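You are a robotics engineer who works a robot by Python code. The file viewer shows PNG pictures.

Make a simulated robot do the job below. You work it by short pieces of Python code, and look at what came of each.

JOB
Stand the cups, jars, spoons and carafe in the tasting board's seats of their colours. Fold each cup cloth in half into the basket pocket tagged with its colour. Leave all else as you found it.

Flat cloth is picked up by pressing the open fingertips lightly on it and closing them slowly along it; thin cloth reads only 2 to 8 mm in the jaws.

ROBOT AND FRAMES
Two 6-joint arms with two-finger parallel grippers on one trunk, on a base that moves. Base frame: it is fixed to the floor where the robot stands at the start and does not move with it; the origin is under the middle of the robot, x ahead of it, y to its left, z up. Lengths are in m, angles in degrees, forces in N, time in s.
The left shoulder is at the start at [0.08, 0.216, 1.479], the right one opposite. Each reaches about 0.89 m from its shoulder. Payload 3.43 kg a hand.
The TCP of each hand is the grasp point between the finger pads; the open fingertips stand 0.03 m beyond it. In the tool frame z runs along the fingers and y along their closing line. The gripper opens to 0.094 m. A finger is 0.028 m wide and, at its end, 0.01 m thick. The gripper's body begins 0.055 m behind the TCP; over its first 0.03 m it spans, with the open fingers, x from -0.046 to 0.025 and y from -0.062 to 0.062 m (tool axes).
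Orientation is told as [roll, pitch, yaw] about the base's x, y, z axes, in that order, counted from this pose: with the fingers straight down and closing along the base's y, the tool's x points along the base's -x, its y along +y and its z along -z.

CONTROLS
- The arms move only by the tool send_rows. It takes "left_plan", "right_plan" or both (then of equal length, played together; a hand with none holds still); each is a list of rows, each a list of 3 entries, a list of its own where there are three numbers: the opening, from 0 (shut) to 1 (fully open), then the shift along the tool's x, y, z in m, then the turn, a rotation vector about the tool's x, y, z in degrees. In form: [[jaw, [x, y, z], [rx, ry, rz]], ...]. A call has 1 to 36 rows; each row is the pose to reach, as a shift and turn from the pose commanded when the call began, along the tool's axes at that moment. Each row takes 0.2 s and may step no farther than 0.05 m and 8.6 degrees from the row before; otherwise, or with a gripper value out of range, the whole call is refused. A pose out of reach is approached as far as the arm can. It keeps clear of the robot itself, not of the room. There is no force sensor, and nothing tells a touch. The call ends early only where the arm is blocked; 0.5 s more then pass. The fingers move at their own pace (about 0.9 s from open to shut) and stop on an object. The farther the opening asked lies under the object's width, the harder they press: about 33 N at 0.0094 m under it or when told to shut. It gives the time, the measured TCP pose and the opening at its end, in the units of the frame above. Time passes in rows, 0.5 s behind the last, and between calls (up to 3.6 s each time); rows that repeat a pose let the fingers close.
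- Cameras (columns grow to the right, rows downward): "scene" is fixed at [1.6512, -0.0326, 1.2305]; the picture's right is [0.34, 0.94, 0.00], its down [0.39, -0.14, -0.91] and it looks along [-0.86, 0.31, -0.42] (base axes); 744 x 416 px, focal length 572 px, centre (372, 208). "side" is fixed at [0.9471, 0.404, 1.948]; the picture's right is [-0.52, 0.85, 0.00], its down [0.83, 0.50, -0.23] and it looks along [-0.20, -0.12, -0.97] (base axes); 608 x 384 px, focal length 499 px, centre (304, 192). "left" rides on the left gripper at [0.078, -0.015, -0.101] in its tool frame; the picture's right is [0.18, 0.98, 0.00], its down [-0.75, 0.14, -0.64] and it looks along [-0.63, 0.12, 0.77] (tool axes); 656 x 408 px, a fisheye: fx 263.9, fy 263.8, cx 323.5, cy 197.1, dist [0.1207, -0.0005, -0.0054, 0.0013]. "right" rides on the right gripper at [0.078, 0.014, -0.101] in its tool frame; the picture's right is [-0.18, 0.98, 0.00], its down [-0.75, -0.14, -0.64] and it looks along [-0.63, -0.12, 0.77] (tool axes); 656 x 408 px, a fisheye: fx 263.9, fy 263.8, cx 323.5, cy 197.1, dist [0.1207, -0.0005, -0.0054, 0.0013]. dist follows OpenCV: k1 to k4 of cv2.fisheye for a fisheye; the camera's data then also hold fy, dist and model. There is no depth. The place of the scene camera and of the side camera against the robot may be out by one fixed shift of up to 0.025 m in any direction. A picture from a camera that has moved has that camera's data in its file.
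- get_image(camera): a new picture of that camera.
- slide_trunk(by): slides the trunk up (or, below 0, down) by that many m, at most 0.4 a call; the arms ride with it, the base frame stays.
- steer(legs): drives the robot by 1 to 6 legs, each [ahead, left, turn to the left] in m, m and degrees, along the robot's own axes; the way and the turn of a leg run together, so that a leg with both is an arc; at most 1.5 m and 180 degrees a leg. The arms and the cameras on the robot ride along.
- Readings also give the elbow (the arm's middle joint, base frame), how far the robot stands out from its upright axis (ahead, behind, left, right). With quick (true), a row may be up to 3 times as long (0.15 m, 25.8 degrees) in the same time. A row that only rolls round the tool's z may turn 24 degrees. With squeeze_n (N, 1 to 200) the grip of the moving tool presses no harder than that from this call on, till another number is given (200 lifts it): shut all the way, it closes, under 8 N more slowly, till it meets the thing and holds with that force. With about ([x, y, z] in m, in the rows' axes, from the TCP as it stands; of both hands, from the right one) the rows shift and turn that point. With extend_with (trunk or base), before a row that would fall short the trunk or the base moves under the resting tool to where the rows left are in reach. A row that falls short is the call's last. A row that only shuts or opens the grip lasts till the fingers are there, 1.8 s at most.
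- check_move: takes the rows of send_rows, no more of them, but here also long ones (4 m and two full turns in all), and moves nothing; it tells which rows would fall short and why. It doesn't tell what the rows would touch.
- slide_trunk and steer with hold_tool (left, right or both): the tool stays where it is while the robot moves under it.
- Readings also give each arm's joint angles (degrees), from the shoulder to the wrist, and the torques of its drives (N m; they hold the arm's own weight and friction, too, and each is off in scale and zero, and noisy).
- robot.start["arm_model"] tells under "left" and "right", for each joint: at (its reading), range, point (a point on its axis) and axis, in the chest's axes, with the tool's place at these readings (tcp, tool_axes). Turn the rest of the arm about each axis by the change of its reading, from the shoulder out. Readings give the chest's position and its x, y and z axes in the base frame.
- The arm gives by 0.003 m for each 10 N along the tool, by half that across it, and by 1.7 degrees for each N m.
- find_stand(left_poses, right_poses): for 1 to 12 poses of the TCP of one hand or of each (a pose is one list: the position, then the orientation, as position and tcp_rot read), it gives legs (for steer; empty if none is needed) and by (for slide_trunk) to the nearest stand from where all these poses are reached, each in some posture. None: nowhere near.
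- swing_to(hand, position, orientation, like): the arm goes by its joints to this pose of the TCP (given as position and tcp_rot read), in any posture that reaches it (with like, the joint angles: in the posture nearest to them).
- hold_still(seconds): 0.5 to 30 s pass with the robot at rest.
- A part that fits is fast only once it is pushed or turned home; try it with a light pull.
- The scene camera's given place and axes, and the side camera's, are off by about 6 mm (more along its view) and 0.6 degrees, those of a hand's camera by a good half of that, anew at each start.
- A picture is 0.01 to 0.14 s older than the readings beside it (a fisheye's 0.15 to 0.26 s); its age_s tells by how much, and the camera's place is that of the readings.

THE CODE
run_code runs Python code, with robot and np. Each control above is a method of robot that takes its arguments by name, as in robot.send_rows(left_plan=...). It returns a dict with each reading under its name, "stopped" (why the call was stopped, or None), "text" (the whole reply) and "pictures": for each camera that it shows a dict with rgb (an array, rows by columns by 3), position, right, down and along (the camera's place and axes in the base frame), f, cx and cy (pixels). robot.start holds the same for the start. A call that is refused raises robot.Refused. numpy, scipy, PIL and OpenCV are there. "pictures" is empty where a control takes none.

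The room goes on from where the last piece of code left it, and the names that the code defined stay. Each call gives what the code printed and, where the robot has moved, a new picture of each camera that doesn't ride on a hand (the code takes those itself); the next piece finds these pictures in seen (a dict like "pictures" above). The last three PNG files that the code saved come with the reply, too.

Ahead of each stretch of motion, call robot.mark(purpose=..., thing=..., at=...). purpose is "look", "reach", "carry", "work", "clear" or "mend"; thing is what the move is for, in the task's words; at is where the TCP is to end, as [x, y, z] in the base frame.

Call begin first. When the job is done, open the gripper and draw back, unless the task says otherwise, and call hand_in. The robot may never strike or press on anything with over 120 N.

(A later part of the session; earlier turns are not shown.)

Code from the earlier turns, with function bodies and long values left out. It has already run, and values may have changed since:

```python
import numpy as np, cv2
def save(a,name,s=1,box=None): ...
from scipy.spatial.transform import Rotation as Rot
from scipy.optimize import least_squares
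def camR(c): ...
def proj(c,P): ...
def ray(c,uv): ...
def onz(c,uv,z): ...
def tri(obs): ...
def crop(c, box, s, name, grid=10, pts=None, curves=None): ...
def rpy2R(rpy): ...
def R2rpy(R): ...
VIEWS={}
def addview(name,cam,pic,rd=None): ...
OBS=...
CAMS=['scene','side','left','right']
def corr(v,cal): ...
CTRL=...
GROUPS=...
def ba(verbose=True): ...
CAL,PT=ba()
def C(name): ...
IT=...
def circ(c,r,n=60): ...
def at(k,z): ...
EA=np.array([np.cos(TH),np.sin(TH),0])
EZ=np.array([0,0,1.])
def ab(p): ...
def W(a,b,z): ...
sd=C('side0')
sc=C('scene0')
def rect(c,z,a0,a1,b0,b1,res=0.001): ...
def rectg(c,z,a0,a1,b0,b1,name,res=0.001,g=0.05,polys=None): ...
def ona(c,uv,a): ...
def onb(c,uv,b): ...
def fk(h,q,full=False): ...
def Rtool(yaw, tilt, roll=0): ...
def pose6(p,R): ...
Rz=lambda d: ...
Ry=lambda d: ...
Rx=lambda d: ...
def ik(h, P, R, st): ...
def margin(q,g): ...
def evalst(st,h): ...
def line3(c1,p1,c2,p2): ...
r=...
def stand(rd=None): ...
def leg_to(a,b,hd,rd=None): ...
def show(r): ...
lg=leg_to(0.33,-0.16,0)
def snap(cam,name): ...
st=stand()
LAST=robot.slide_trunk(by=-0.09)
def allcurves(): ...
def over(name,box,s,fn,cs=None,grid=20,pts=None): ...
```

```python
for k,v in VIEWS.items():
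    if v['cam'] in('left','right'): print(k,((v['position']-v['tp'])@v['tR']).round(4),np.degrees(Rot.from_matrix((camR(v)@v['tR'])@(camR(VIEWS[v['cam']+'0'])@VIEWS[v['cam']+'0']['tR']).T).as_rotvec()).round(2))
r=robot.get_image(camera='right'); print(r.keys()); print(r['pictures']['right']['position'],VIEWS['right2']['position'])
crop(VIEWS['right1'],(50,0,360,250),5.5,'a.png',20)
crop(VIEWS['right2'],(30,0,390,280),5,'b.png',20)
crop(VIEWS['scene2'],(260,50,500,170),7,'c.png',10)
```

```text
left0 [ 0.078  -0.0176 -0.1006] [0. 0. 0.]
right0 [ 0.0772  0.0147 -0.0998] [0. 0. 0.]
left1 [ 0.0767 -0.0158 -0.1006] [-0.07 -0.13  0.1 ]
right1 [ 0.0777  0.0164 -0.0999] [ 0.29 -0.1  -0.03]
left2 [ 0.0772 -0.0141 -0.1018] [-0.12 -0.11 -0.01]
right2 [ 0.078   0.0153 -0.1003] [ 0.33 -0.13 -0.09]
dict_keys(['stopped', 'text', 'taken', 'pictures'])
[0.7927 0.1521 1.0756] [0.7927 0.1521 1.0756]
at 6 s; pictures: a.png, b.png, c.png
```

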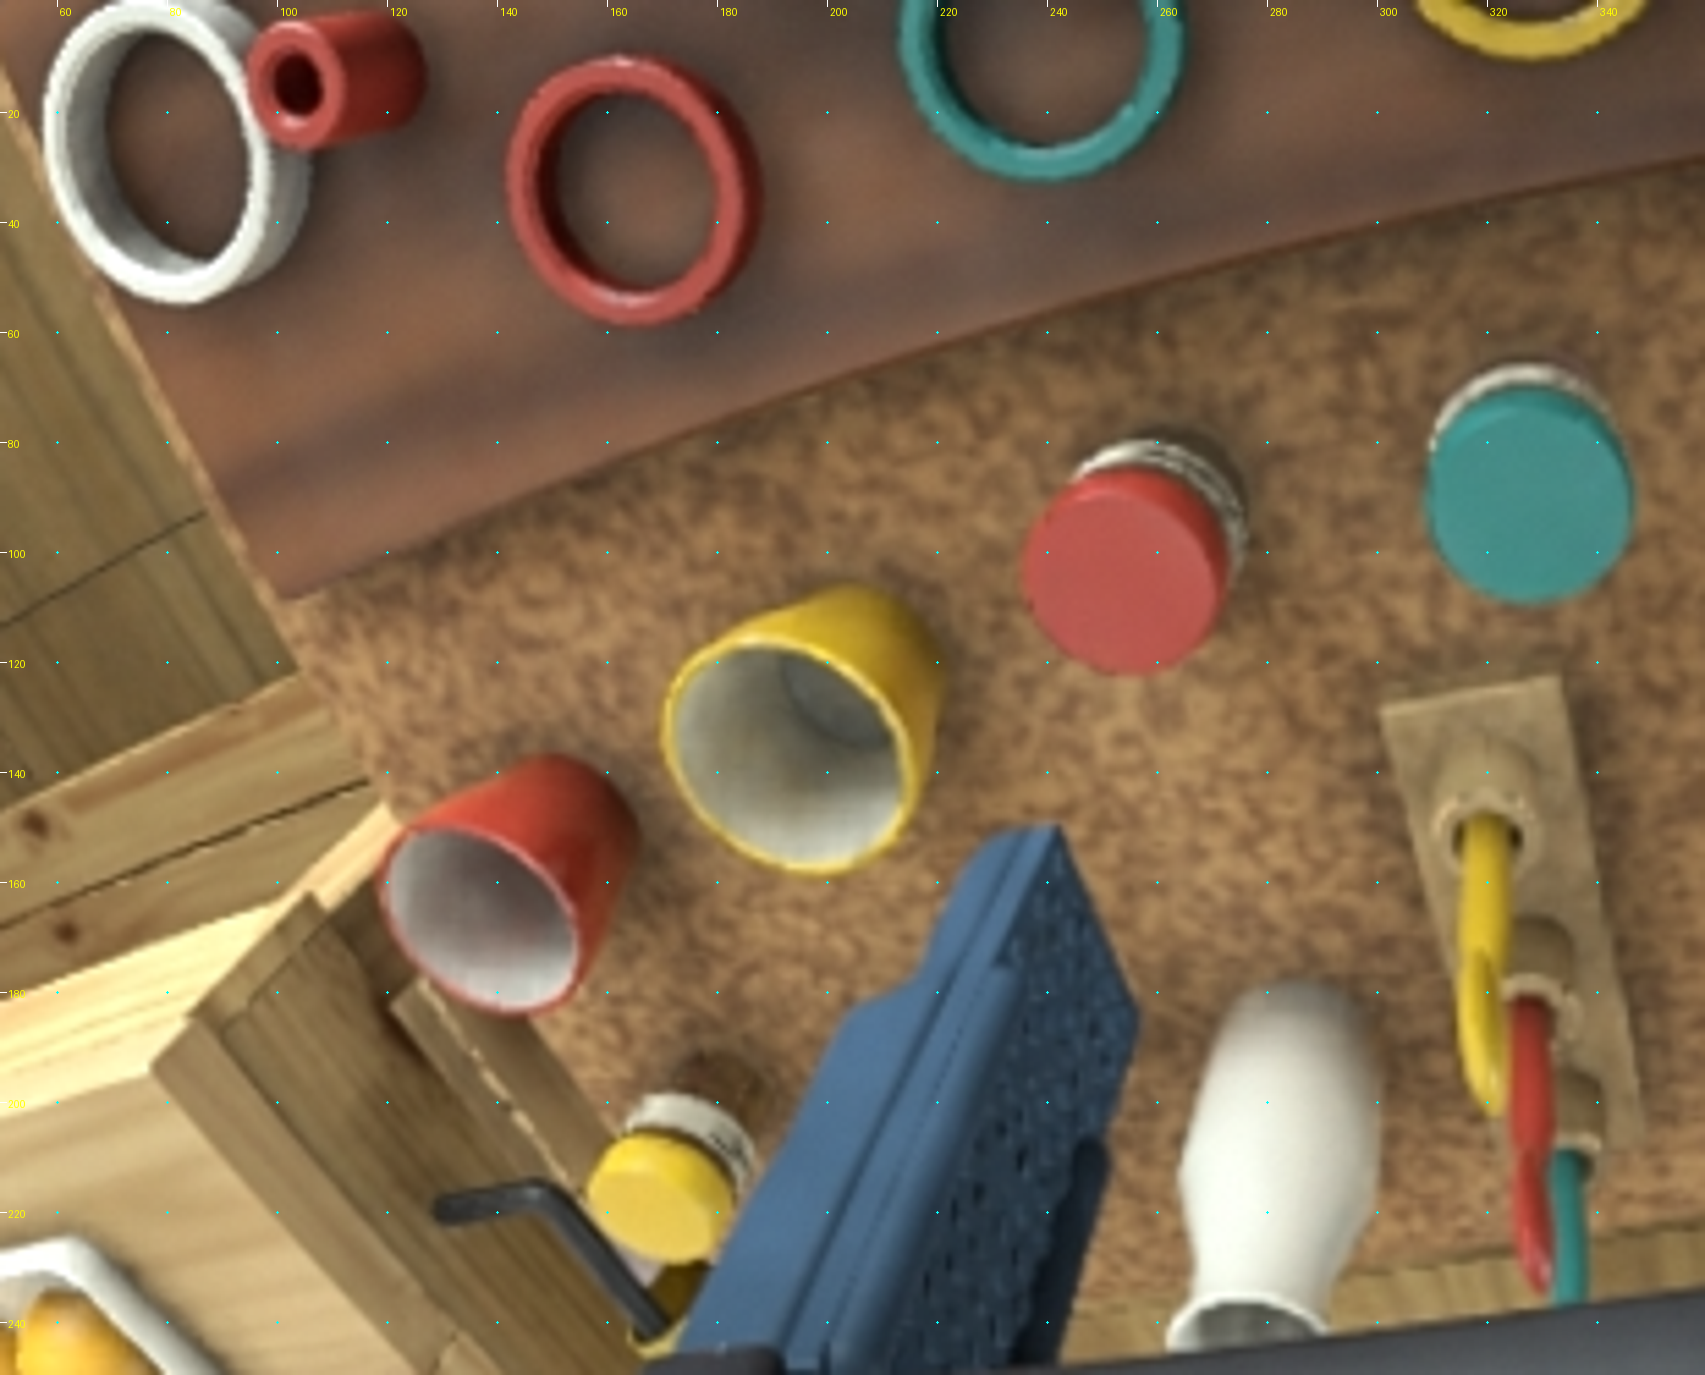

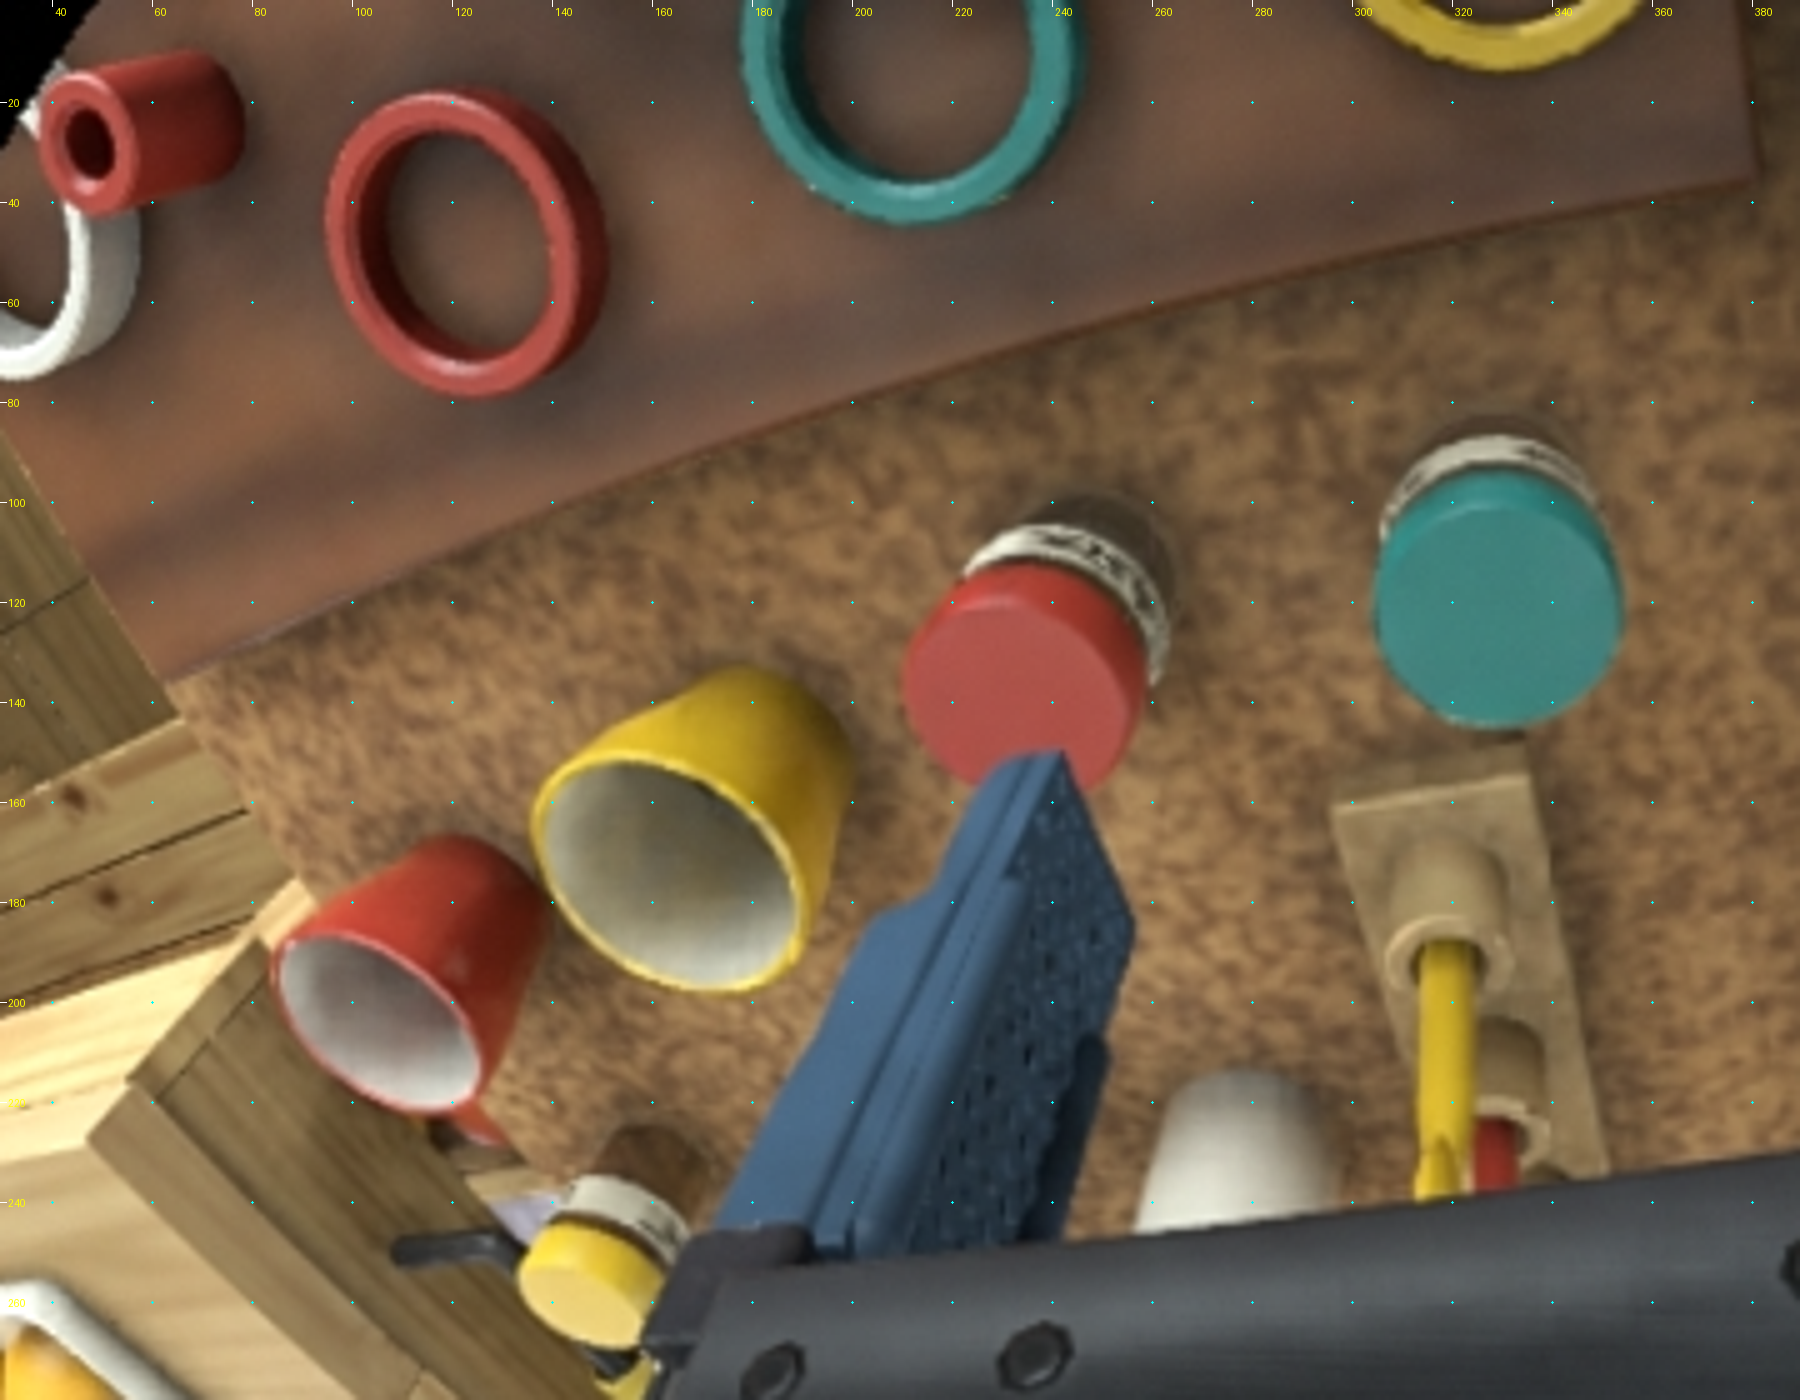

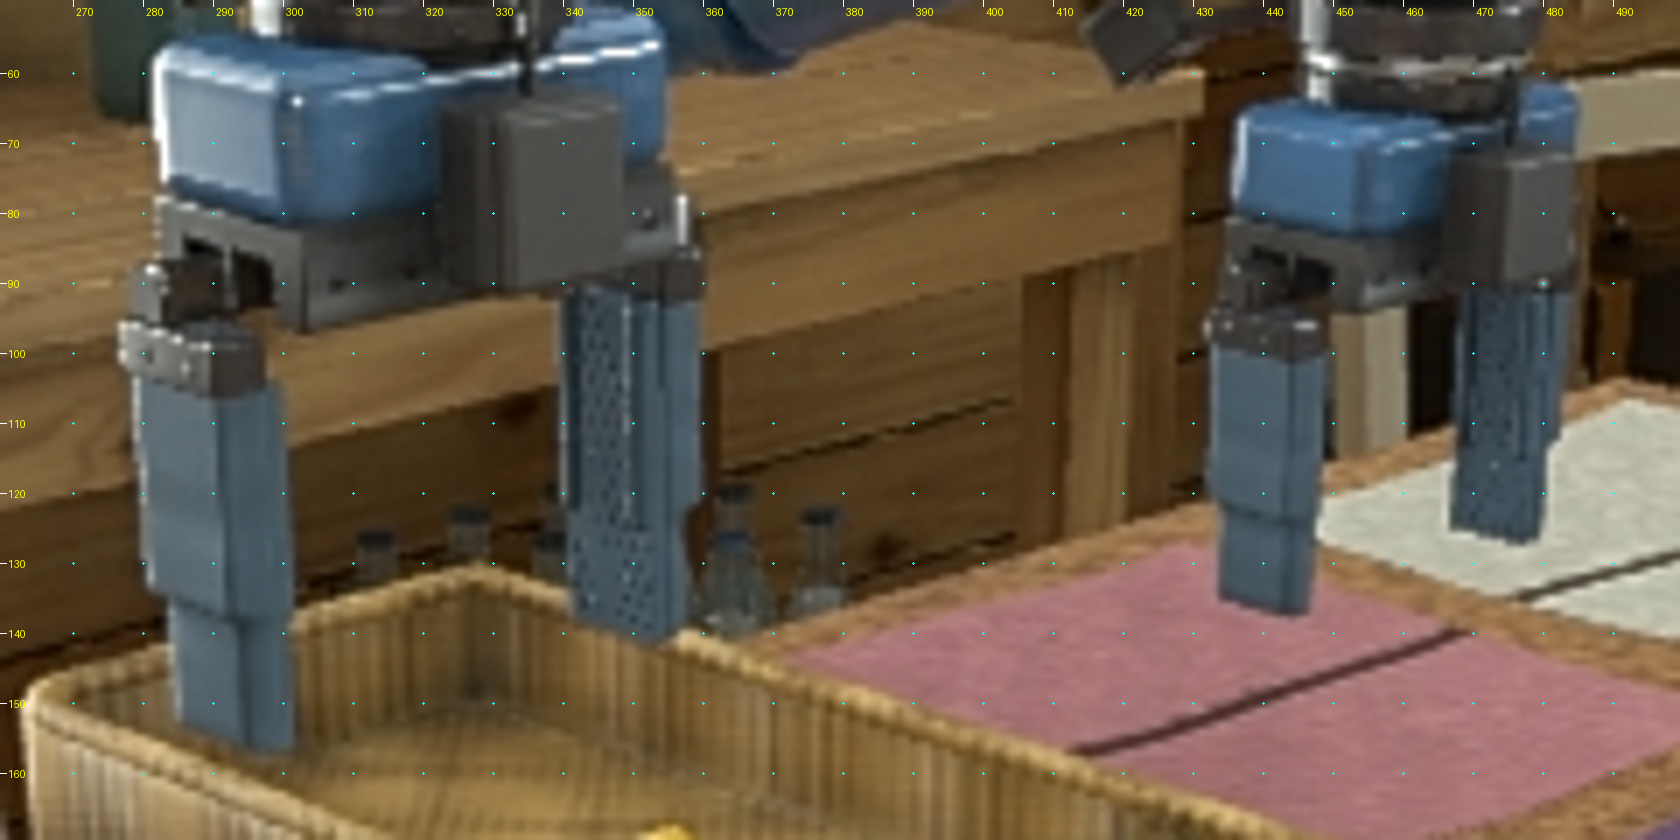

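```python
RAD={'ringW':0.039,'carafe':0.0225}
for k in 'RTY': RAD.update({'ring'+k+'b':0.0355,'ring'+k+'s':0.032,'cup'+k:0.0345,'jar'+k:0.0225,'tube'+k:0.007})
for k in('cupR','cupY','cupT','jarR','jarY','jarT','carafe'): OBS[k]={'scene0':IT[k][0],'side0':IT[k][1]}
GROUPS['cup']=['cupR','cupY','cupT']; GROUPS['jar']=['jarR','jarY','jarT']
for k,uv in {'ringW':(79.0,26.8),'tubeR':(103.5,15.1),'ringRs':(163.5,34.2),'jarR':(253.1,105.5),'jarT':(327.3,91.3),'cupY':(193.2,136.4),'cupR':(136.8,166.8),'jarY':(167.7,220),'bdSW':(100.4,108.6)}.items(): OBS[k]['right1']=uv
for k,uv in {'tubeR':(47.1,28.1),'ringRs':(120.1,48.2),'jarT':(329.1,122.1),'cupY':(163.6,173.6),'cupR':(105.4,204),'bdSW':(62.5,136.1)}.items(): OBS[k]['right2']=uv
OBS['bdSE']={'side0':(260.7,211.5),'right1':(366.6,26.6),'right2':(380.9,34.9)}; GROUPS['bd'].append('bdSE')
for k,uv in {'c_pSW':(240.9,82),'c_uNW':(246.6,120.2),'c_pSE':(444.5,129.5),'c_uNE':(439.5,151.3),'c_wSW':(477.7,134.1),'c_gNW':(469.5,157),'c_wSE':(590.2,166.6),'c_gNE':(575.9,188)}.items(): OBS[k]['left1']=uv
CTRL+=[('scene0','right2',(-1,-0.052),(297.9,156.7),.7),('scene0','right2',(-1,0.052),(354.4,141.6),.7),('scene0','left2',(-1,-0.052),(444.6,137.1),.6),('scene0','left2',(-1,0.052),(477.7,127),.6)]
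def orth(R): U,_,Vt=np.linalg.svd(R); return U@Vt
NOM={}
for h in('left','right'):
    vs=[v for v in VIEWS.values() if v['cam']==h]
    NOM[h]=(np.array([0.078,-0.0152 if h=='left' else 0.0148,-0.1006]),orth(sum(camR(v)@v['tR'] for v in vs)))
def fuse(v):
    # the camera's given pose and the TCP reading are two noisy readings of one pose
    if v.get('fused'): return v
    p,Rn=NOM[v['cam']]; R2=orth(camR(v)).T@Rn; R=orth(R2+v['tR']); tp=0.5*(v['tp']+v['position']-R@p)
    setpose(v,tp,R); v['fused']=True; return v
def setpose(v,tp,R):
    p,Rn=NOM[v['cam']]; v['tp']=np.array(tp); v['tR']=R; v['position']=tp+R@p; v['right'],v['down'],v['along']=Rn@R.T
for v in VIEWS.values():
    if v['cam'] in NOM: fuse(v)
UC=circ([0,0,0],1,37)
def pc(c,x,k):
    if k not in RAD: return proj(c,x)[0]
    u=proj(c,x+RAD[k]*UC); return 0.5*(u.max(0)+u.min(0))
from scipy.sparse import lil_matrix
def ba(verbose=True,showpts=None):
    names=list(OBS); gn=list(GROUPS)
    used=set(v for o in OBS.values() for v in o)|set(c[0] for c in CTRL)|set(c[1] for c in CTRL)
    hv=[k for k,v in VIEWS.items() if v['cam'] in NOM and k in used]
    X0=np.array([PT[k] if k in PT else tri([(C(v),uv) for v,uv in OBS[k].items()])[0] for k in names])
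    def unpack(p):
        cal={c:p[6*i:6*i+6] for i,c in enumerate(CAMS)}; cal['shift']=p[24:27]; w=p[27]
        i=28; gz=p[i:i+len(gn)]; i+=len(gn); nv=p[i:i+6*len(hv)].reshape(-1,6); i+=6*len(hv)
        return cal,w,gz,nv,p[i:].reshape(-1,3)
    def res(p,rep=False):
        cal,w,gz,nv,X=unpack(p); V={k:dict(VIEWS[k]) for k in used}; r=[]
        for k,n in zip(hv,nv):
            setpose(V[k],V[k]['tp']+n[:3],Rot.from_rotvec(n[3:]).as_matrix()@V[k]['tR'])
            r+=list(n[:3]/0.0006)+list(n[3:]/0.0013)
            if rep: print(k,(n[:3]*1000).round(1),np.degrees(n[3:]).round(2))
        Cc={k:corr(v,cal) for k,v in V.items()}
        for k,x in zip(names,X):
            for v,uv in OBS[k].items():
                e=pc(Cc[v],x,k)-uv; r+=list(e/(0.35 if V[v]['cam'] in('scene','side') else 0.6))
                if rep and np.abs(e).max()>0.9: print(k,v,e.round(1))
        for v,pv,(sx,y),uv,s in CTRL:
            x=V[pv]['tp']+V[pv]['tR']@np.array([sx*w,y,0.03]); e=proj(Cc[v],x)[0]-uv; r+=list(e/s)
            if rep and np.abs(e).max()>0.9: print('ctrl',v,pv,e.round(1))
        for g,z in zip(gn,gz):
            for k in GROUPS[g]: r.append((X[names.index(k),2]-z)/(0.0008 if g=='c_' else 0.0003))
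        for c in CAMS:
            s=1 if c in('scene','side') else 0.55
            r+=list(cal[c][:3]/(np.array([.004,.004,.007])*s))+list(cal[c][3:]/(0.007*s))
        r+=list(cal['shift']/0.012); r.append((w-0.0135)/0.001)
        return np.array(r)
    p0=np.r_[np.concatenate([CAL[c] for c in CAMS]),CAL['shift'],0.013,[X0[[names.index(k) for k in GROUPS[g]],2].mean() for g in gn],np.zeros(6*len(hv)),X0.ravel()]
    s=least_squares(res,p0,loss='soft_l1',f_scale=2,x_scale=0.001,max_nfev=8)
    cal,w,gz,nv,X=unpack(s.x)
    if verbose:
        res(s.x,True); print('w',w,dict(zip(gn,gz.round(4).tolist())))
        for c in CAMS: print(c,(cal[c][:3]*1000).round(1),np.degrees(cal[c][3:]).round(2))
        cov=np.linalg.inv(s.jac.T@s.jac); sd=np.sqrt(np.diag(cov))[-X.size:].reshape(-1,3)
        for k,x,e in zip(names,X,sd):
            if k[:2] not in('c_','ta'): print(k,ab(x).round(4),(e*1000).round(1),'moved',(ab(x-PT.get(k,x))*1000).round(1))
    return cal,dict(zip(names,X))
CAL,PTn=ba(); PT.update(PTn)
for k in('spY','spR','spT','hoT','hoR'): PT[k]=tri([(C('scene0'),IT[k][0]),(C('side0'),IT[k][1])])[0]; print(k,ab(PT[k]).round(4))
```

```text
left0 [-0.4 -0.   0.3] [-0.02 -0.01  0.05]
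right0 [ 0.4  0.4 -0. ] [ 0.02 -0.02 -0.  ]
left1 [ 0.1 -0.1 -0.1] [ 0.01  0.   -0.02]
right1 [0.6 0.3 0.1] [ 0.02 -0.02  0.03]
left2 [-0.1 -0.2 -0.1] [-0.  0. -0.]
right2 [-0.6 -0.5 -0.3] [-0.03  0.02 -0.06]
ctrl scene0 left0 [ 1.2 -0. ]
ctrl scene0 left0 [ 1.  -0.1]
ctrl side0 right0 [-1.2 -0.6]
ctrl left0 left0 [-1.7 -0.2]
ctrl left0 left0 [-1.1 -1. ]
ctrl right0 right0 [-2.3  0.2]
ctrl right0 right0 [-1.6 -1.6]
w 0.013058017627058929 {'c_': 0.8006, 'ring': 0.8276, 'tube': 0.8477, 'bd': 0.8148, 'cup': 0.8544, 'jar': 0.8631}
scene [-1.   2.4 -1.8] [-0.14 -0.05  0.05]
side [ 2.1 -0.4 -0.4] [ 0.13 -0.04 -0.05]
left [2.2 0.1 3.3] [ 0.11 -0.09  0.36]
right [-0.3  1.8 -2.9] [ 0.18  0.11 -0.24]
ringW [ 0.7062 -0.5034  0.8312] [1.2 1.  0.9] moved [1.5 2.1 1.5]
ringRb [ 0.6441 -0.4019  0.8274] [1.1 0.9 0.7] moved [1.4 1.  1.5]
ringTb [ 0.6438 -0.2974  0.8276] [0.9 0.7 0.7] moved [1.2 0.6 1.5]
ringYb [ 0.6436 -0.193   0.8276] [0.9 0.7 0.7] moved [0.9 0.2 1.5]
ringRs [ 0.7653 -0.3856  0.8276] [0.9 0.8 0.7] moved [0.8 1.6 1.5]
ringTs [ 0.765  -0.2807  0.8277] [1.  0.7 0.7] moved [0.6 1.  1.5]
ringYs [ 0.7646 -0.176   0.8277] [1.  0.7 0.7] moved [0.1 0.7 1.5]
tubeR [ 0.7134 -0.4415  0.8477] [1.  0.9 0.7] moved [1.2 1.2 0.7]
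tubeT [ 0.7128 -0.3369  0.8476] [1.  0.8 0.7] moved [0.6 0.9 0.7]
tubeY [ 0.713  -0.2323  0.8478] [1.  0.7 0.7] moved [0.3 0.6 0.8]
bdNW [ 0.5889 -0.5557  0.8149] [1.4 1.1 0.9] moved [2.2 1.  0.9]
bdSW [ 0.8237 -0.5554  0.8147] [1.2 1.  0.8] moved [1.4 1.9 0.9]
bdNE [ 0.5874 -0.1406  0.8147] [0.9 0.9 0.9] moved [0.4 0.4 0.9]
t_NW [ 0.5576 -0.5817  0.7947] [1.6 1.2 1.2] moved [2.3 0.9 0.8]
cupR [ 0.9229 -0.5142  0.8545] [1.2 1.  0.8] moved [1.8 2.7 2.5]
cupY [ 0.9011 -0.3931  0.8545] [1.  0.8 0.7] moved [0.4 2.2 1.6]
cupT [ 1.0372 -0.4091  0.8544] [1.2 0.9 0.8] moved [0.2 2.7 2.5]
jarR [ 0.8778 -0.291   0.8631] [0.9 0.7 0.7] moved [-0.1  1.7  1.1]
jarY [ 1.0334 -0.5183  0.863 ] [1.3 1.  0.8] moved [0.5 2.6 2. ]
jarT [ 0.8801 -0.1997  0.8632] [0.8 0.6 0.7] moved [-0.4  1.2  1. ]
carafe [ 1.0602 -0.3109  0.9253] [1.1 0.9 0.8] moved [-0.5  2.3  1.4]
bdSE [ 0.8221 -0.1387  0.8147] [0.8 0.7 0.9] moved [0. 0. 0.]
spY [ 0.9669 -0.2284  0.9275]
spR [ 1.025  -0.229   0.9269]
spT [ 1.0833 -0.23    0.9268]
hoT [ 1.0836 -0.2292  0.8486]
hoR [ 1.0259 -0.2287  0.8493]
at 6 s; pictures: none, as the robot has not moved
```

```python
from scipy.spatial.transform import Slerp
def zon(c,uv,xy):
    d=ray(c,uv)[0]; p=c['position']; t=((np.array(xy[:2])-p[:2])@d[:2])/(d[:2]@d[:2]); return p[2]+t*d[2]
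print('table z at board corner',zon(C('scene0'),(82.5,313.1),PT['bdSW']))
ZT=0.797; ZB=0.8148
CMD={}; JAW={'left':1.0,'right':1.0}
def initcmd(h,name=None):
    v=fuse(snap(h,name or 'tmp')); CMD[h]=[v['tp'].copy(),v['tR'].copy()]
for h in('left','right'): initcmd(h)
def curve(p0,R0,j0,wps,n=600):
    # wps: dicts p,R,j,r (blend radius),v (speed limit on the way to it)
    P=[np.array(p0,float)]; Rs=[R0]; J=[j0]; V=[]
    for w in wps:
        P.append(np.array(w.get('p',P[-1]),float)); Rs.append(w.get('R',Rs[-1])); J.append(w.get('j',J[-1])); V.append(w.get('v',0.22))
    m=len(wps); u=np.linspace(0,m,n*m+1); P=np.array(P)
    pos=np.stack([np.interp(u,range(m+1),P[:,k]) for k in range(3)],1)
    L=np.linalg.norm(np.diff(P,axis=0),axis=1)
    for i in range(1,m):
        r=wps[i-1].get('r',0.04)
        if r<=0 or L[i-1]<1e-4 or L[i]<1e-4: continue
        f0=min(r/L[i-1],0.5 if i>1 else 0.8); f1=min(r/L[i],0.5 if i<m-1 else 0.8)
        A=P[i]+(P[i-1]-P[i])*f0; B=P[i]+(P[i+1]-P[i])*f1
        k=(u>=i-f0)&(u<=i+f1); t=np.where(u[k]<i,0.5+0.5*(u[k]-i)/f0,0.5+0.5*(u[k]-i)/f1)[:,None]
        pos[k]=(1-t)**2*A+2*t*(1-t)*P[i]+t**2*B
    rot=Slerp(range(m+1),Rot.from_matrix(np.array(Rs)))(u)
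    return pos,rot,np.interp(u,range(m+1),J),np.array(V)[np.minimum(u.astype(int),m-1)]
def timed(cvs,acc=0.35,wmax=38):
    # common timing of one or two sampled curves
    ds=np.zeros(len(cvs[0][0])-1); vl=np.full(len(ds)+1,9.)
    for pos,rot,j,v in cvs:
        dr=np.degrees((rot[:-1].inv()*rot[1:]).magnitude())
        ds=np.maximum(ds,np.maximum(np.linalg.norm(np.diff(pos,axis=0),axis=1),dr/wmax*0.22)); vl=np.minimum(vl,v)
    ds=np.maximum(ds,1e-8); vl[0]=0.02; vl[-1]=0.005
    for i in range(len(ds)): vl[i+1]=min(vl[i+1],np.sqrt(vl[i]**2+2*acc*ds[i]))
    for i in range(len(ds)-1,-1,-1): vl[i]=min(vl[i],np.sqrt(vl[i+1]**2+2*acc*ds[i]))
    t=np.r_[0,np.cumsum(ds/(0.5*(vl[1:]+vl[:-1])))]; N=max(1,int(np.ceil(t[-1]/0.2)))
    idx=np.minimum(np.searchsorted(t,np.arange(1,N+1)*t[-1]/N),len(t)-1); idx[-1]=len(t)-1
    return [[(pos[i],rot[int(i)].as_matrix(),float(j[i])) for i in idx] for pos,rot,j,v in cvs]
def plan(h,wps,start=None,**k):
    s=start or (CMD[h][0],CMD[h][1],JAW[h]); return timed([curve(*s,wps)],**k)[0]
def torows(h,tr):
    p0,R0=CMD[h]
    return [[float(np.clip(j,0,1)),((p-p0)@R0).round(5).tolist(),np.degrees(Rot.from_matrix(R0.T@R).as_rotvec()).round(3).tolist()] for p,R,j in tr]
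def handpts(h,gap):
    pts=[]
    for s in(-1,1):
        for x in(-0.014,0,0.014):
            for z in np.arange(-0.055,0.031,0.0085):
                for y in(0,0.01 if z>0.005 else 0.016): pts.append([x,s*(gap/2+y),z])
    for x in(-0.025,0,0.025):
        for y in np.linspace(-0.062,0.062,9):
            for z in(-0.055,-0.085,-0.115): pts.append([x,y,z])
    for y in(-0.02,0,0.02):
        for z in(-0.055,-0.09): pts.append([-0.046,y,z])
    cy=-0.015 if h=='left' else 0.015
    for dx in(-.02,.025):
        for dy in(-.02,.02):
            for dz in(-.03,.015): pts.append([0.078+dx,cy+dy,-0.101+dz])
    return np.array(pts)
SHAPE={'cup':[(0.0345,0.025,0.057),(0.029,0,0.025)],'jar':[(0.023,0,0.066)],'car':[(0.029,0,0.095),(0.023,0.095,0.129)],'spo':[(0.006,0,0.095),(0.014,0.095,0.137)]}
WORLD={}
for k in('cupR','cupY','cupT','jarR','jarY','jarT','carafe'): WORLD[k]=(at(k,ZT),SHAPE[k[:3]])
for k in('spY','spR','spT'): WORLD[k]=(at(k,0.81),SHAPE['spo']); WORLD['ho'+k]=(at(k,ZT),[(0.0135,0,0.052)])
for k in PT:
    if k.startswith('ring'): WORLD[k]=(at(k,ZB),[(RAD[k],0,PT[k][2]-ZB)])
    if k.startswith('tube'): WORLD[k]=(at(k,ZB),[(0.014,0,0.033)])
def clear(h,tr,skip=(),held=None,gap=None,st=None,pr=True):
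    st=st or stand(); best={}; qs=[]; mg=[]
    for i,(p,R,j) in enumerate(tr):
        X=p+handpts(h,gap if gap else j*0.094)@R.T
        if held is not None: X=np.r_[X,p+held@R.T]
        for k,(c,sh) in WORLD.items():
            if k in skip: continue
            r=np.linalg.norm(X[:,:2]-c[:2],axis=1)
            for rad,z0,z1 in sh:
                dr=r-rad; dz=np.maximum(X[:,2]-c[2]-z1,c[2]+z0-X[:,2])
                d=np.where((dr>0)&(dz>0),np.hypot(dr,dz),np.maximum(dr,dz)).min()
                if d<best.get(k,(9,))[0]: best[k]=(round(float(d),3),i)
        q,g=ik(h,p,R,st); qs.append(q); mg.append(margin(q,g))
    if pr: print(len(tr),'rows; nearest',sorted(best.items(),key=lambda x:x[1])[:4],'joint margin %.1f at %d'%(min(mg),np.argmin(mg)),qs[int(np.argmin(mg))].round(0))
    return min([b[0] for b in best.values()] or [1]),min(mg)
def heldpts(k,p,R):
    c,sh=WORLD[k]; X=np.concatenate([circ(c+[0,0,z],rad,17) for rad,z0,z1 in sh for z in(z0,z1)]); return (X-p)@R
LOG=[]
def go(gain=0.35,pr=True,**kw):
    global LAST
    trs={h:kw.pop(h) for h in('left','right') if h in kw}
    n=len(next(iter(trs.values())))
    assert n<=36,n
    r=robot.send_rows(**{h+'_plan':torows(h,tr) for h,tr in trs.items()},**kw); LAST=r
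    for h,tr in trs.items():
        CMD[h]=[np.array(tr[-1][0]),tr[-1][1]]; JAW[h]=tr[-1][2]
        v=fuse(addview('last_'+h,h,r['pictures'][h],r)) if h in r['pictures'] else fuse(snap(h,'last_'+h))
        e=v['tp']-CMD[h][0]; er=Rot.from_matrix(v['tR']@CMD[h][1].T).as_rotvec()
        LOG.append((h,CMD[h][0].copy(),e,er))
        if pr: print(h,'at',ab(v['tp']).round(4),'err mm',(ab(e)*1000).round(1),'deg',np.degrees(er).round(2),'gap',r[h+'_finger_gap'],'chest z',r['chest position'][2],'stopped',r['stopped'])
        if r['stopped'] is None and np.linalg.norm(e)<0.004:
            CMD[h][0]=CMD[h][0]+gain*e; CMD[h][1]=Rot.from_rotvec(gain*er).as_matrix()@CMD[h][1]
    if r['stopped']: print(r['text'])
    return r
def mark(pu,th,p): robot.mark(purpose=pu,thing=th,at=[round(float(x),4) for x in p])
def up(p,d): return np.array(p)+[0,0,d]
Rc=Rtool(0,15); g=at('cupY',0.8515)
tr=plan('right',[dict(p=up(g,0.085)-0.012*EA,R=Rc,r=0.07),dict(p=g,v=0.12)])
clear('right',tr,skip=['cupY']); clear('right',tr)
for p,R,j in tr: print(ab(p).round(3),ik('right',p,R,stand())[0].round(0))
print(robot.check_move(right_plan=torows('right',tr))['text'])
```

```text
table z at board corner 0.8012777155891144
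10 rows; nearest [('jarR', (0.017, 9)), ('cupR', (0.024, 9)), ('spY', (0.061, 3)), ('jarT', (0.067, 2))] joint margin 0.6 at 0 [ -21.   25.   90.   -0. -114.   20.]
10 rows; nearest [('cupY', (0.012, 7)), ('jarR', (0.017, 9)), ('cupR', (0.024, 9)), ('spY', (0.061, 3))] joint margin 0.6 at 0 [ -21.   25.   90.   -0. -114.   20.]
[ 0.865 -0.211  0.973] [ -21.   25.   90.   -0. -114.   20.]
[ 0.868 -0.235  0.968] [ -18.   23.   92.   -1. -113.   17.]
[ 0.873 -0.272  0.961] [ -14.   21.   95.   -1. -110.   13.]
[ 0.878 -0.314  0.952] [  -9.   18.   97.   -1. -106.    8.]
[ 0.884 -0.353  0.941] [  -4.   16.   97.   -1. -101.    3.]
[ 0.889 -0.376  0.922] [ -1.  14.  96.  -0. -95.   0.]
[ 0.893 -0.388  0.902] [  1.  14.  92.   0. -91.  -1.]
[ 0.897 -0.393  0.879] [  1.  14.  88.   1. -87.  -2.]
[ 0.9   -0.393  0.859] [  1.  15.  84.   1. -83.  -2.]
[ 0.901 -0.393  0.852] [  1.  15.  82.   1. -82.  -2.]
every row is in reach
at 6 s; pictures: scene, side
```

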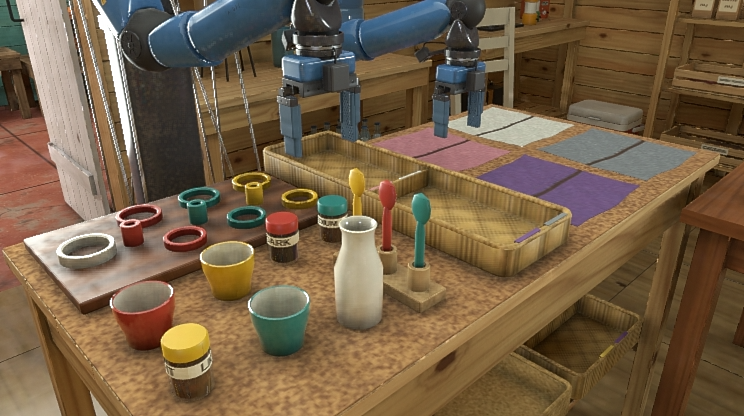

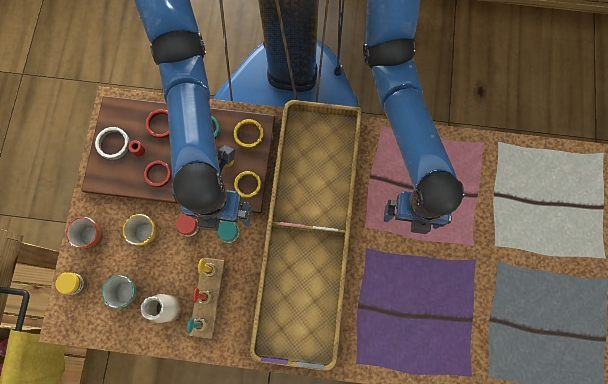

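```python
def sweep(v1,v2,box,zs,res=0.001):
    out=[]
    for z in zs:
        ims=[]
        for v in(v1,v2):
            g=rect(C(v),z,*box,res).astype(np.float32).mean(2); g=cv2.GaussianBlur(g,(0,0),1.2); g-=cv2.GaussianBlur(g,(0,0),6); ims.append(g)
        m=cv2.matchTemplate(ims[0],ims[1][4:-4,4:-4],cv2.TM_CCOEFF_NORMED); out.append((m[4,4],m.max(),np.unravel_index(m.argmax(),m.shape)))
    i=int(np.argmax([o[0] for o in out])); return round(zs[i],4),round(float(out[i][0]),2),round(float(out[i][1]),2),tuple(int(x)-4 for x in out[i][2])
zs=np.arange(0.785,0.815,0.0005)
for v1,v2,box in [('right2','scene0',(0.93,0.99,-0.37,-0.28)),('right1','scene0',(0.93,0.99,-0.37,-0.28)),('right1','scene0',(1.06,1.15,-0.2,-0.14)),('right1','left1',(0.9,1.1,-0.2,-0.16)),('side0','scene0',(1.08,1.15,-0.5,-0.36)),('left0','side0',(0.56,0.58,0.12,0.4)),('left1','side0',(0.84,0.87,0.1,0.35)),('left2','side0',(0.84,0.87,0.1,0.3)),('right0','side0',(0.56,0.585,-0.4,-0.15))]:
    print(v1,v2,sweep(v1,v2,box,zs))
for v1,v2,box in [('right0','side0',(0.62,0.8,-0.07,0.03)),('right2','side0',(0.87,1.0,-0.08,0.02)),('right1','left1',(0.87,1.0,-0.09,-0.03)),('right1','scene0',(0.9,1.05,-0.04,0.03))]:
    print('basket',v1,v2,sweep(v1,v2,box,zs))
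for v1,v2,box in [('left0','left1',(0.7,0.8,0.13,0.22)),('left1','scene0',(0.89,1.03,0.13,0.3)),('left1','scene0',(0.72,0.82,0.42,0.6))]:
    print('cloth',v1,v2,sweep(v1,v2,box,zs))
```

```text
right2 scene0 (np.float64(0.799), 0.29, 0.29, (0, 0))
right1 scene0 (np.float64(0.798), 0.38, 0.38, (0, 0))
right1 scene0 (np.float64(0.798), 0.84, 0.88, (0, 1))
right1 left1 (np.float64(0.8015), 0.28, 0.32, (1, 1))
side0 scene0 (np.float64(0.799), 0.58, 0.58, (0, 0))
left0 side0 (np.float64(0.8005), 0.97, 0.97, (0, 0))
left1 side0 (np.float64(0.7995), 0.96, 0.97, (0, -1))
left2 side0 (np.float64(0.799), 0.66, 0.66, (0, 0))
right0 side0 (np.float64(0.799), 0.56, 0.59, (1, 0))
basket right0 side0 (np.float64(0.8045), 0.92, 0.92, (0, 0))
basket right2 side0 (np.float64(0.8055), 0.7, 0.7, (0, 0))
basket right1 left1 (np.float64(0.8065), 0.44, 0.59, (2, 1))
basket right1 scene0 (np.float64(0.8045), 0.35, 0.37, (1, 0))
cloth left0 left1 (np.float64(0.7945), 0.15, 0.16, (1, -4))
cloth left1 scene0 (np.float64(0.8005), 0.48, 0.48, (0, 0))
cloth left1 scene0 (np.float64(0.8005), 0.79, 0.8, (0, 1))
at 6 s; pictures: none, as the robot has not moved
```

```python
ZT=0.7988
SHAPE={'cup':[(0.0345,0.025,0.056),(0.029,0,0.025)],'jar':[(0.023,0,0.0645)],'car':[(0.029,0,0.093),(0.023,0.093,0.127)],'spo':SHAPE['spo']}
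for k in('cupR','cupY','cupT','jarR','jarY','jarT','carafe'): WORLD[k]=(at(k,ZT),SHAPE[k[:3]])
def shut(tr,j=0.0): return tr+[(tr[-1][0],tr[-1][1],j)]
g=at('cupY',0.853)
tr=plan('right',[dict(p=up(g,0.085)-0.008*EA,R=Rc,r=0.055),dict(p=g,v=0.12)])
clear('right',tr)
mark('reach','yellow cup',g)
go(right=shut(tr),squeeze_n=20); print(LAST['text']); print(list(LAST['pictures']))
def cupc(c): return [circ(c+[0,0,0.0556],0.0345),circ(c,0.024)]
over('last_right',(100,0,560,300),3.6,'a.png',cupc(at('cupY',ZT))+allcurves())
```

```text
10 rows; nearest [('cupY', (0.013, 9)), ('jarR', (0.017, 9)), ('cupR', (0.024, 9)), ('spY', (0.06, 3))] joint margin 0.6 at 0 [ -20.   25.   90.   -0. -114.   20.]
right at [ 0.9015 -0.3938  0.8516] err mm [ 0.5 -0.7 -1.4] deg [ 0.07  0.22 -0.06] gap 0.0671 chest z 1.389 stopped None
time_s: 9.7
left_position: [0.6606, 0.5039, 0.905]
left_tcp_rot: [-0.1, -0.1, 23.3]
left_finger_gap: 0.0941
left_joint angles: [19.3, 12.1, 0.0, 96.8, 0.0, -108.8, -19.3]
left_joint torques: [-0.33, 7.91, -0.25, 6.64, 0.14, 0.0, -0.07]
left_elbow: [0.4277, 0.2936, 1.0412]
right_position: [0.9838, 0.0093, 0.851]
right_tcp_rot: [0.2, -14.8, 24.0]
right_finger_gap: 0.0671
right_joint angles: [1.4, 14.8, 0.0, 82.2, 0.6, -82.1, -2.0]
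right_joint torques: [0.06, 13.44, -0.05, 7.56, 0.52, 0.48, -0.11]
right_elbow: [0.6403, -0.13, 1.0483]
right joints allow a turn about the tool's z of: [170.0, -170.0]
trunk travel left (down, up): [-0.721, 0.119]
robot x, y, heading: [0.3646, -0.0134, 23.5]
stands out: [0.61, 0.41, 0.418, 0.339]
chest position: [0.3615, -0.0143, 1.389]
chest axes: [[0.918, 0.3965, -0.0003], [-0.3965, 0.918, 0.0], [0.0003, 0.0001, 1.0]]
[]
at 10 s; pictures: scene, side, a.png
```

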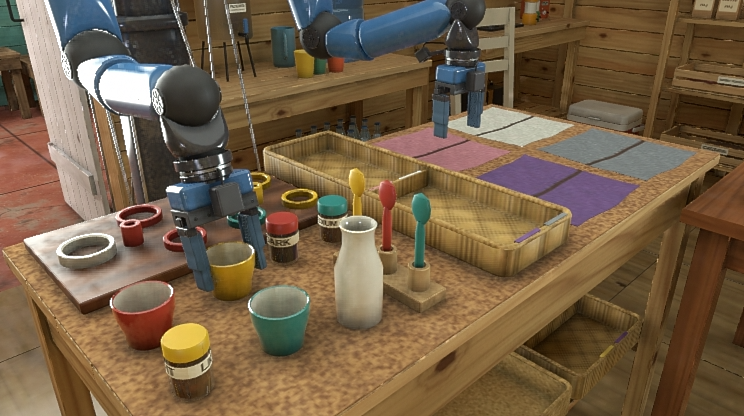

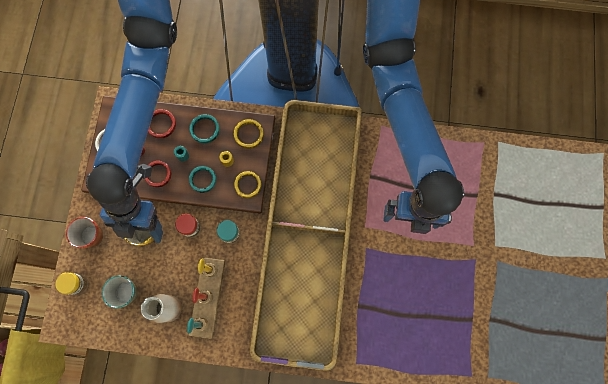

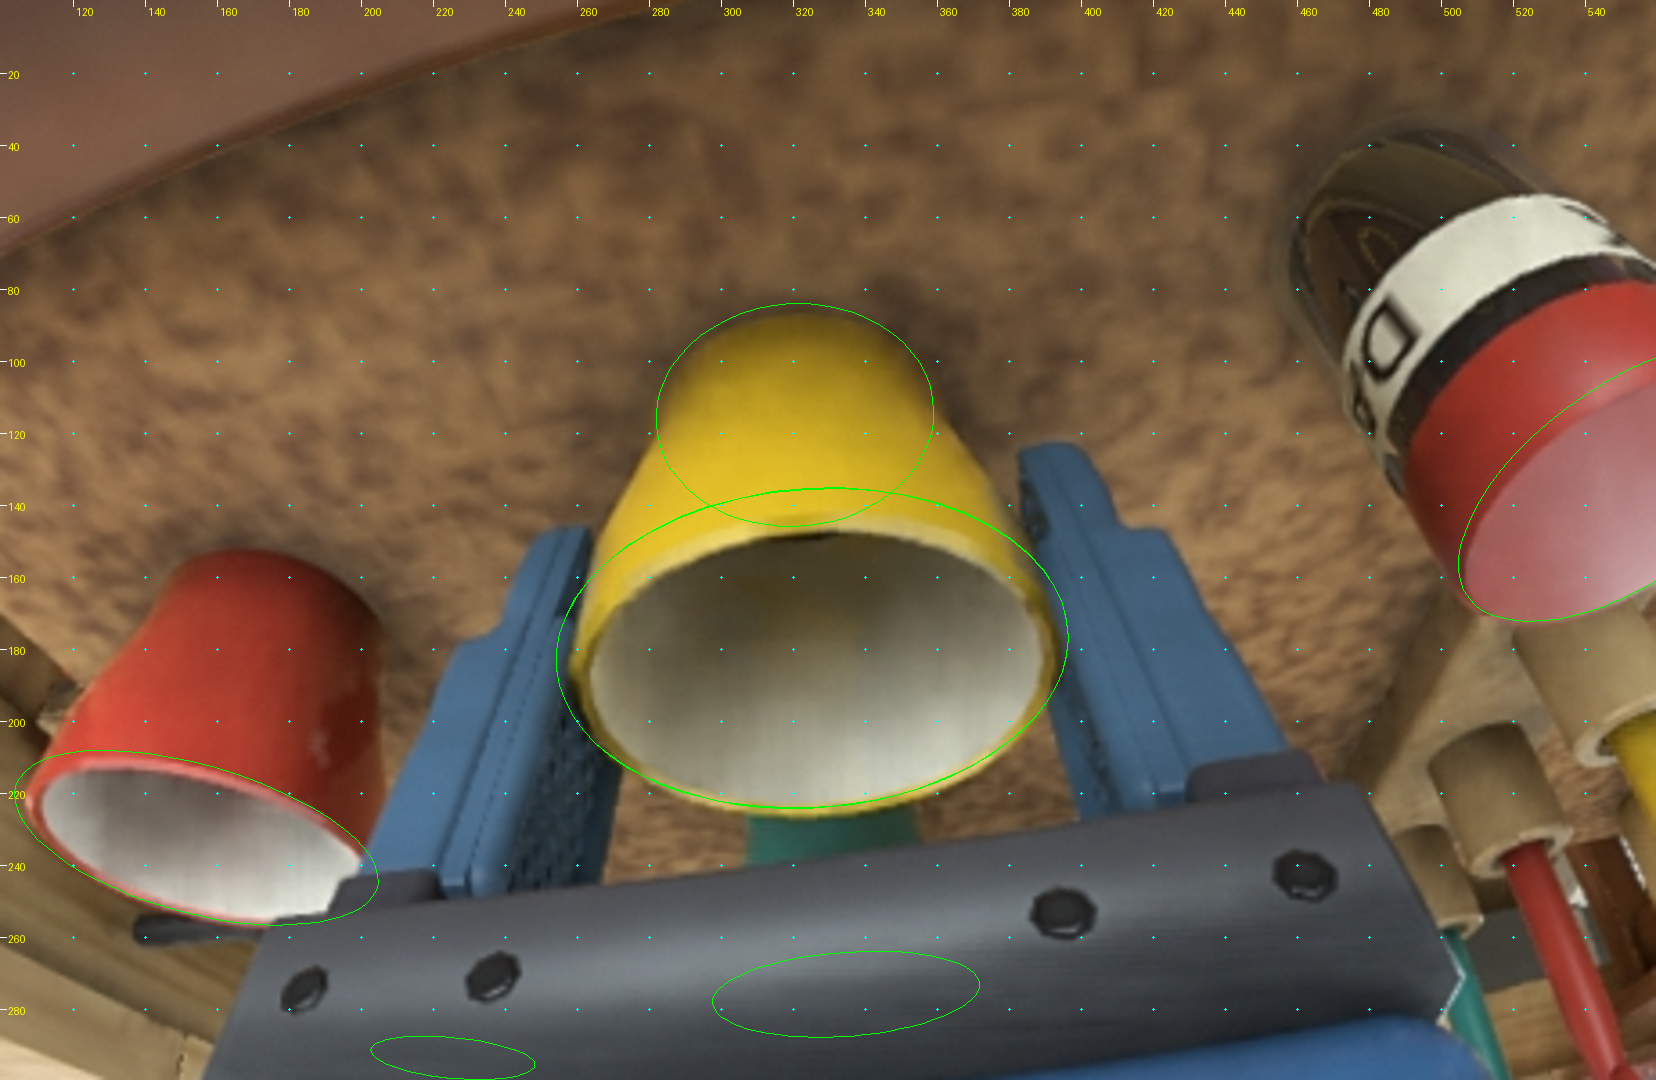

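```python
HELD={}
def grabbed(k,off=(0,0,0)):
    v=VIEWS['last_right']; p,R=CMD['right']; p=0.5*(p+v['tp'])
    c=WORLD[k][0]+np.array(off); d=(c-p)@R
    ax=EZ@R; d=d-np.array([0,1.,0])*((d+ax*(p[2]-c[2]))[1])   # the jaws centre it along y
    HELD.clear(); HELD.update(k=k,d=d,ax=ax,pts=heldpts(k,p,R),R=R.copy()); print('held',k,(d*1000).round(1))
def seatpose(se,R,z):
    return at(se,z)-R@HELD['d']
def heldcurves(prof,name='last_right'):
    v=VIEWS[name]; c=v['tp']+v['tR']@HELD['d']; ax=v['tR']@HELD['ax']
    return [circ(c+ax*z,r) for r,z in prof]
def ringcurves(k):
    ri={'b':0.028,'s':0.0245,'W':0.032}[k[-1]]
    return [circ(PT[k],RAD[k]),circ(PT[k],ri)]
grabbed('cupY')
p0=CMD['right'][0]; t=seatpose('ringYb',Rc,ZB)
tr=plan('right',[dict(p=up(p0,0.08),r=0.05),dict(p=up(t,0.062),R=Rc,r=0.035),dict(p=up(t,0.02),v=0.1)])
clear('right',tr,skip=['cupY'],held=HELD['pts'],gap=0.067)
mark('carry','yellow cup',t)
go(right=tr)
over('last_right',(180,0,470,260),5,'a.png',heldcurves([(0.023,0),(0.0335,0.0565)])+ringcurves('ringYb'))
snap('scene','s'); over('s',(190,90,330,220),8,'b.png',heldcurves([(0.023,0),(0.0335,0.0565)])+ringcurves('ringYb'))
```

```text
held cupY [14.  -0.  51.4]
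13 rows; nearest [('ringYb', (0.007, 12)), ('jarR', (0.023, 4)), ('tubeY', (0.029, 8)), ('cupR', (0.038, 0))] joint margin 12.0 at 9 [ -41.  -11.  126.  -10. -103.   37.]
right at [ 0.6435 -0.1931  0.8876] err mm [-0.3 -0.1 -0.4] deg [-0.04  0.22 -0.09] gap 0.0672 chest z 1.389 stopped None
at 13 s; pictures: scene, side, a.png, b.png
```

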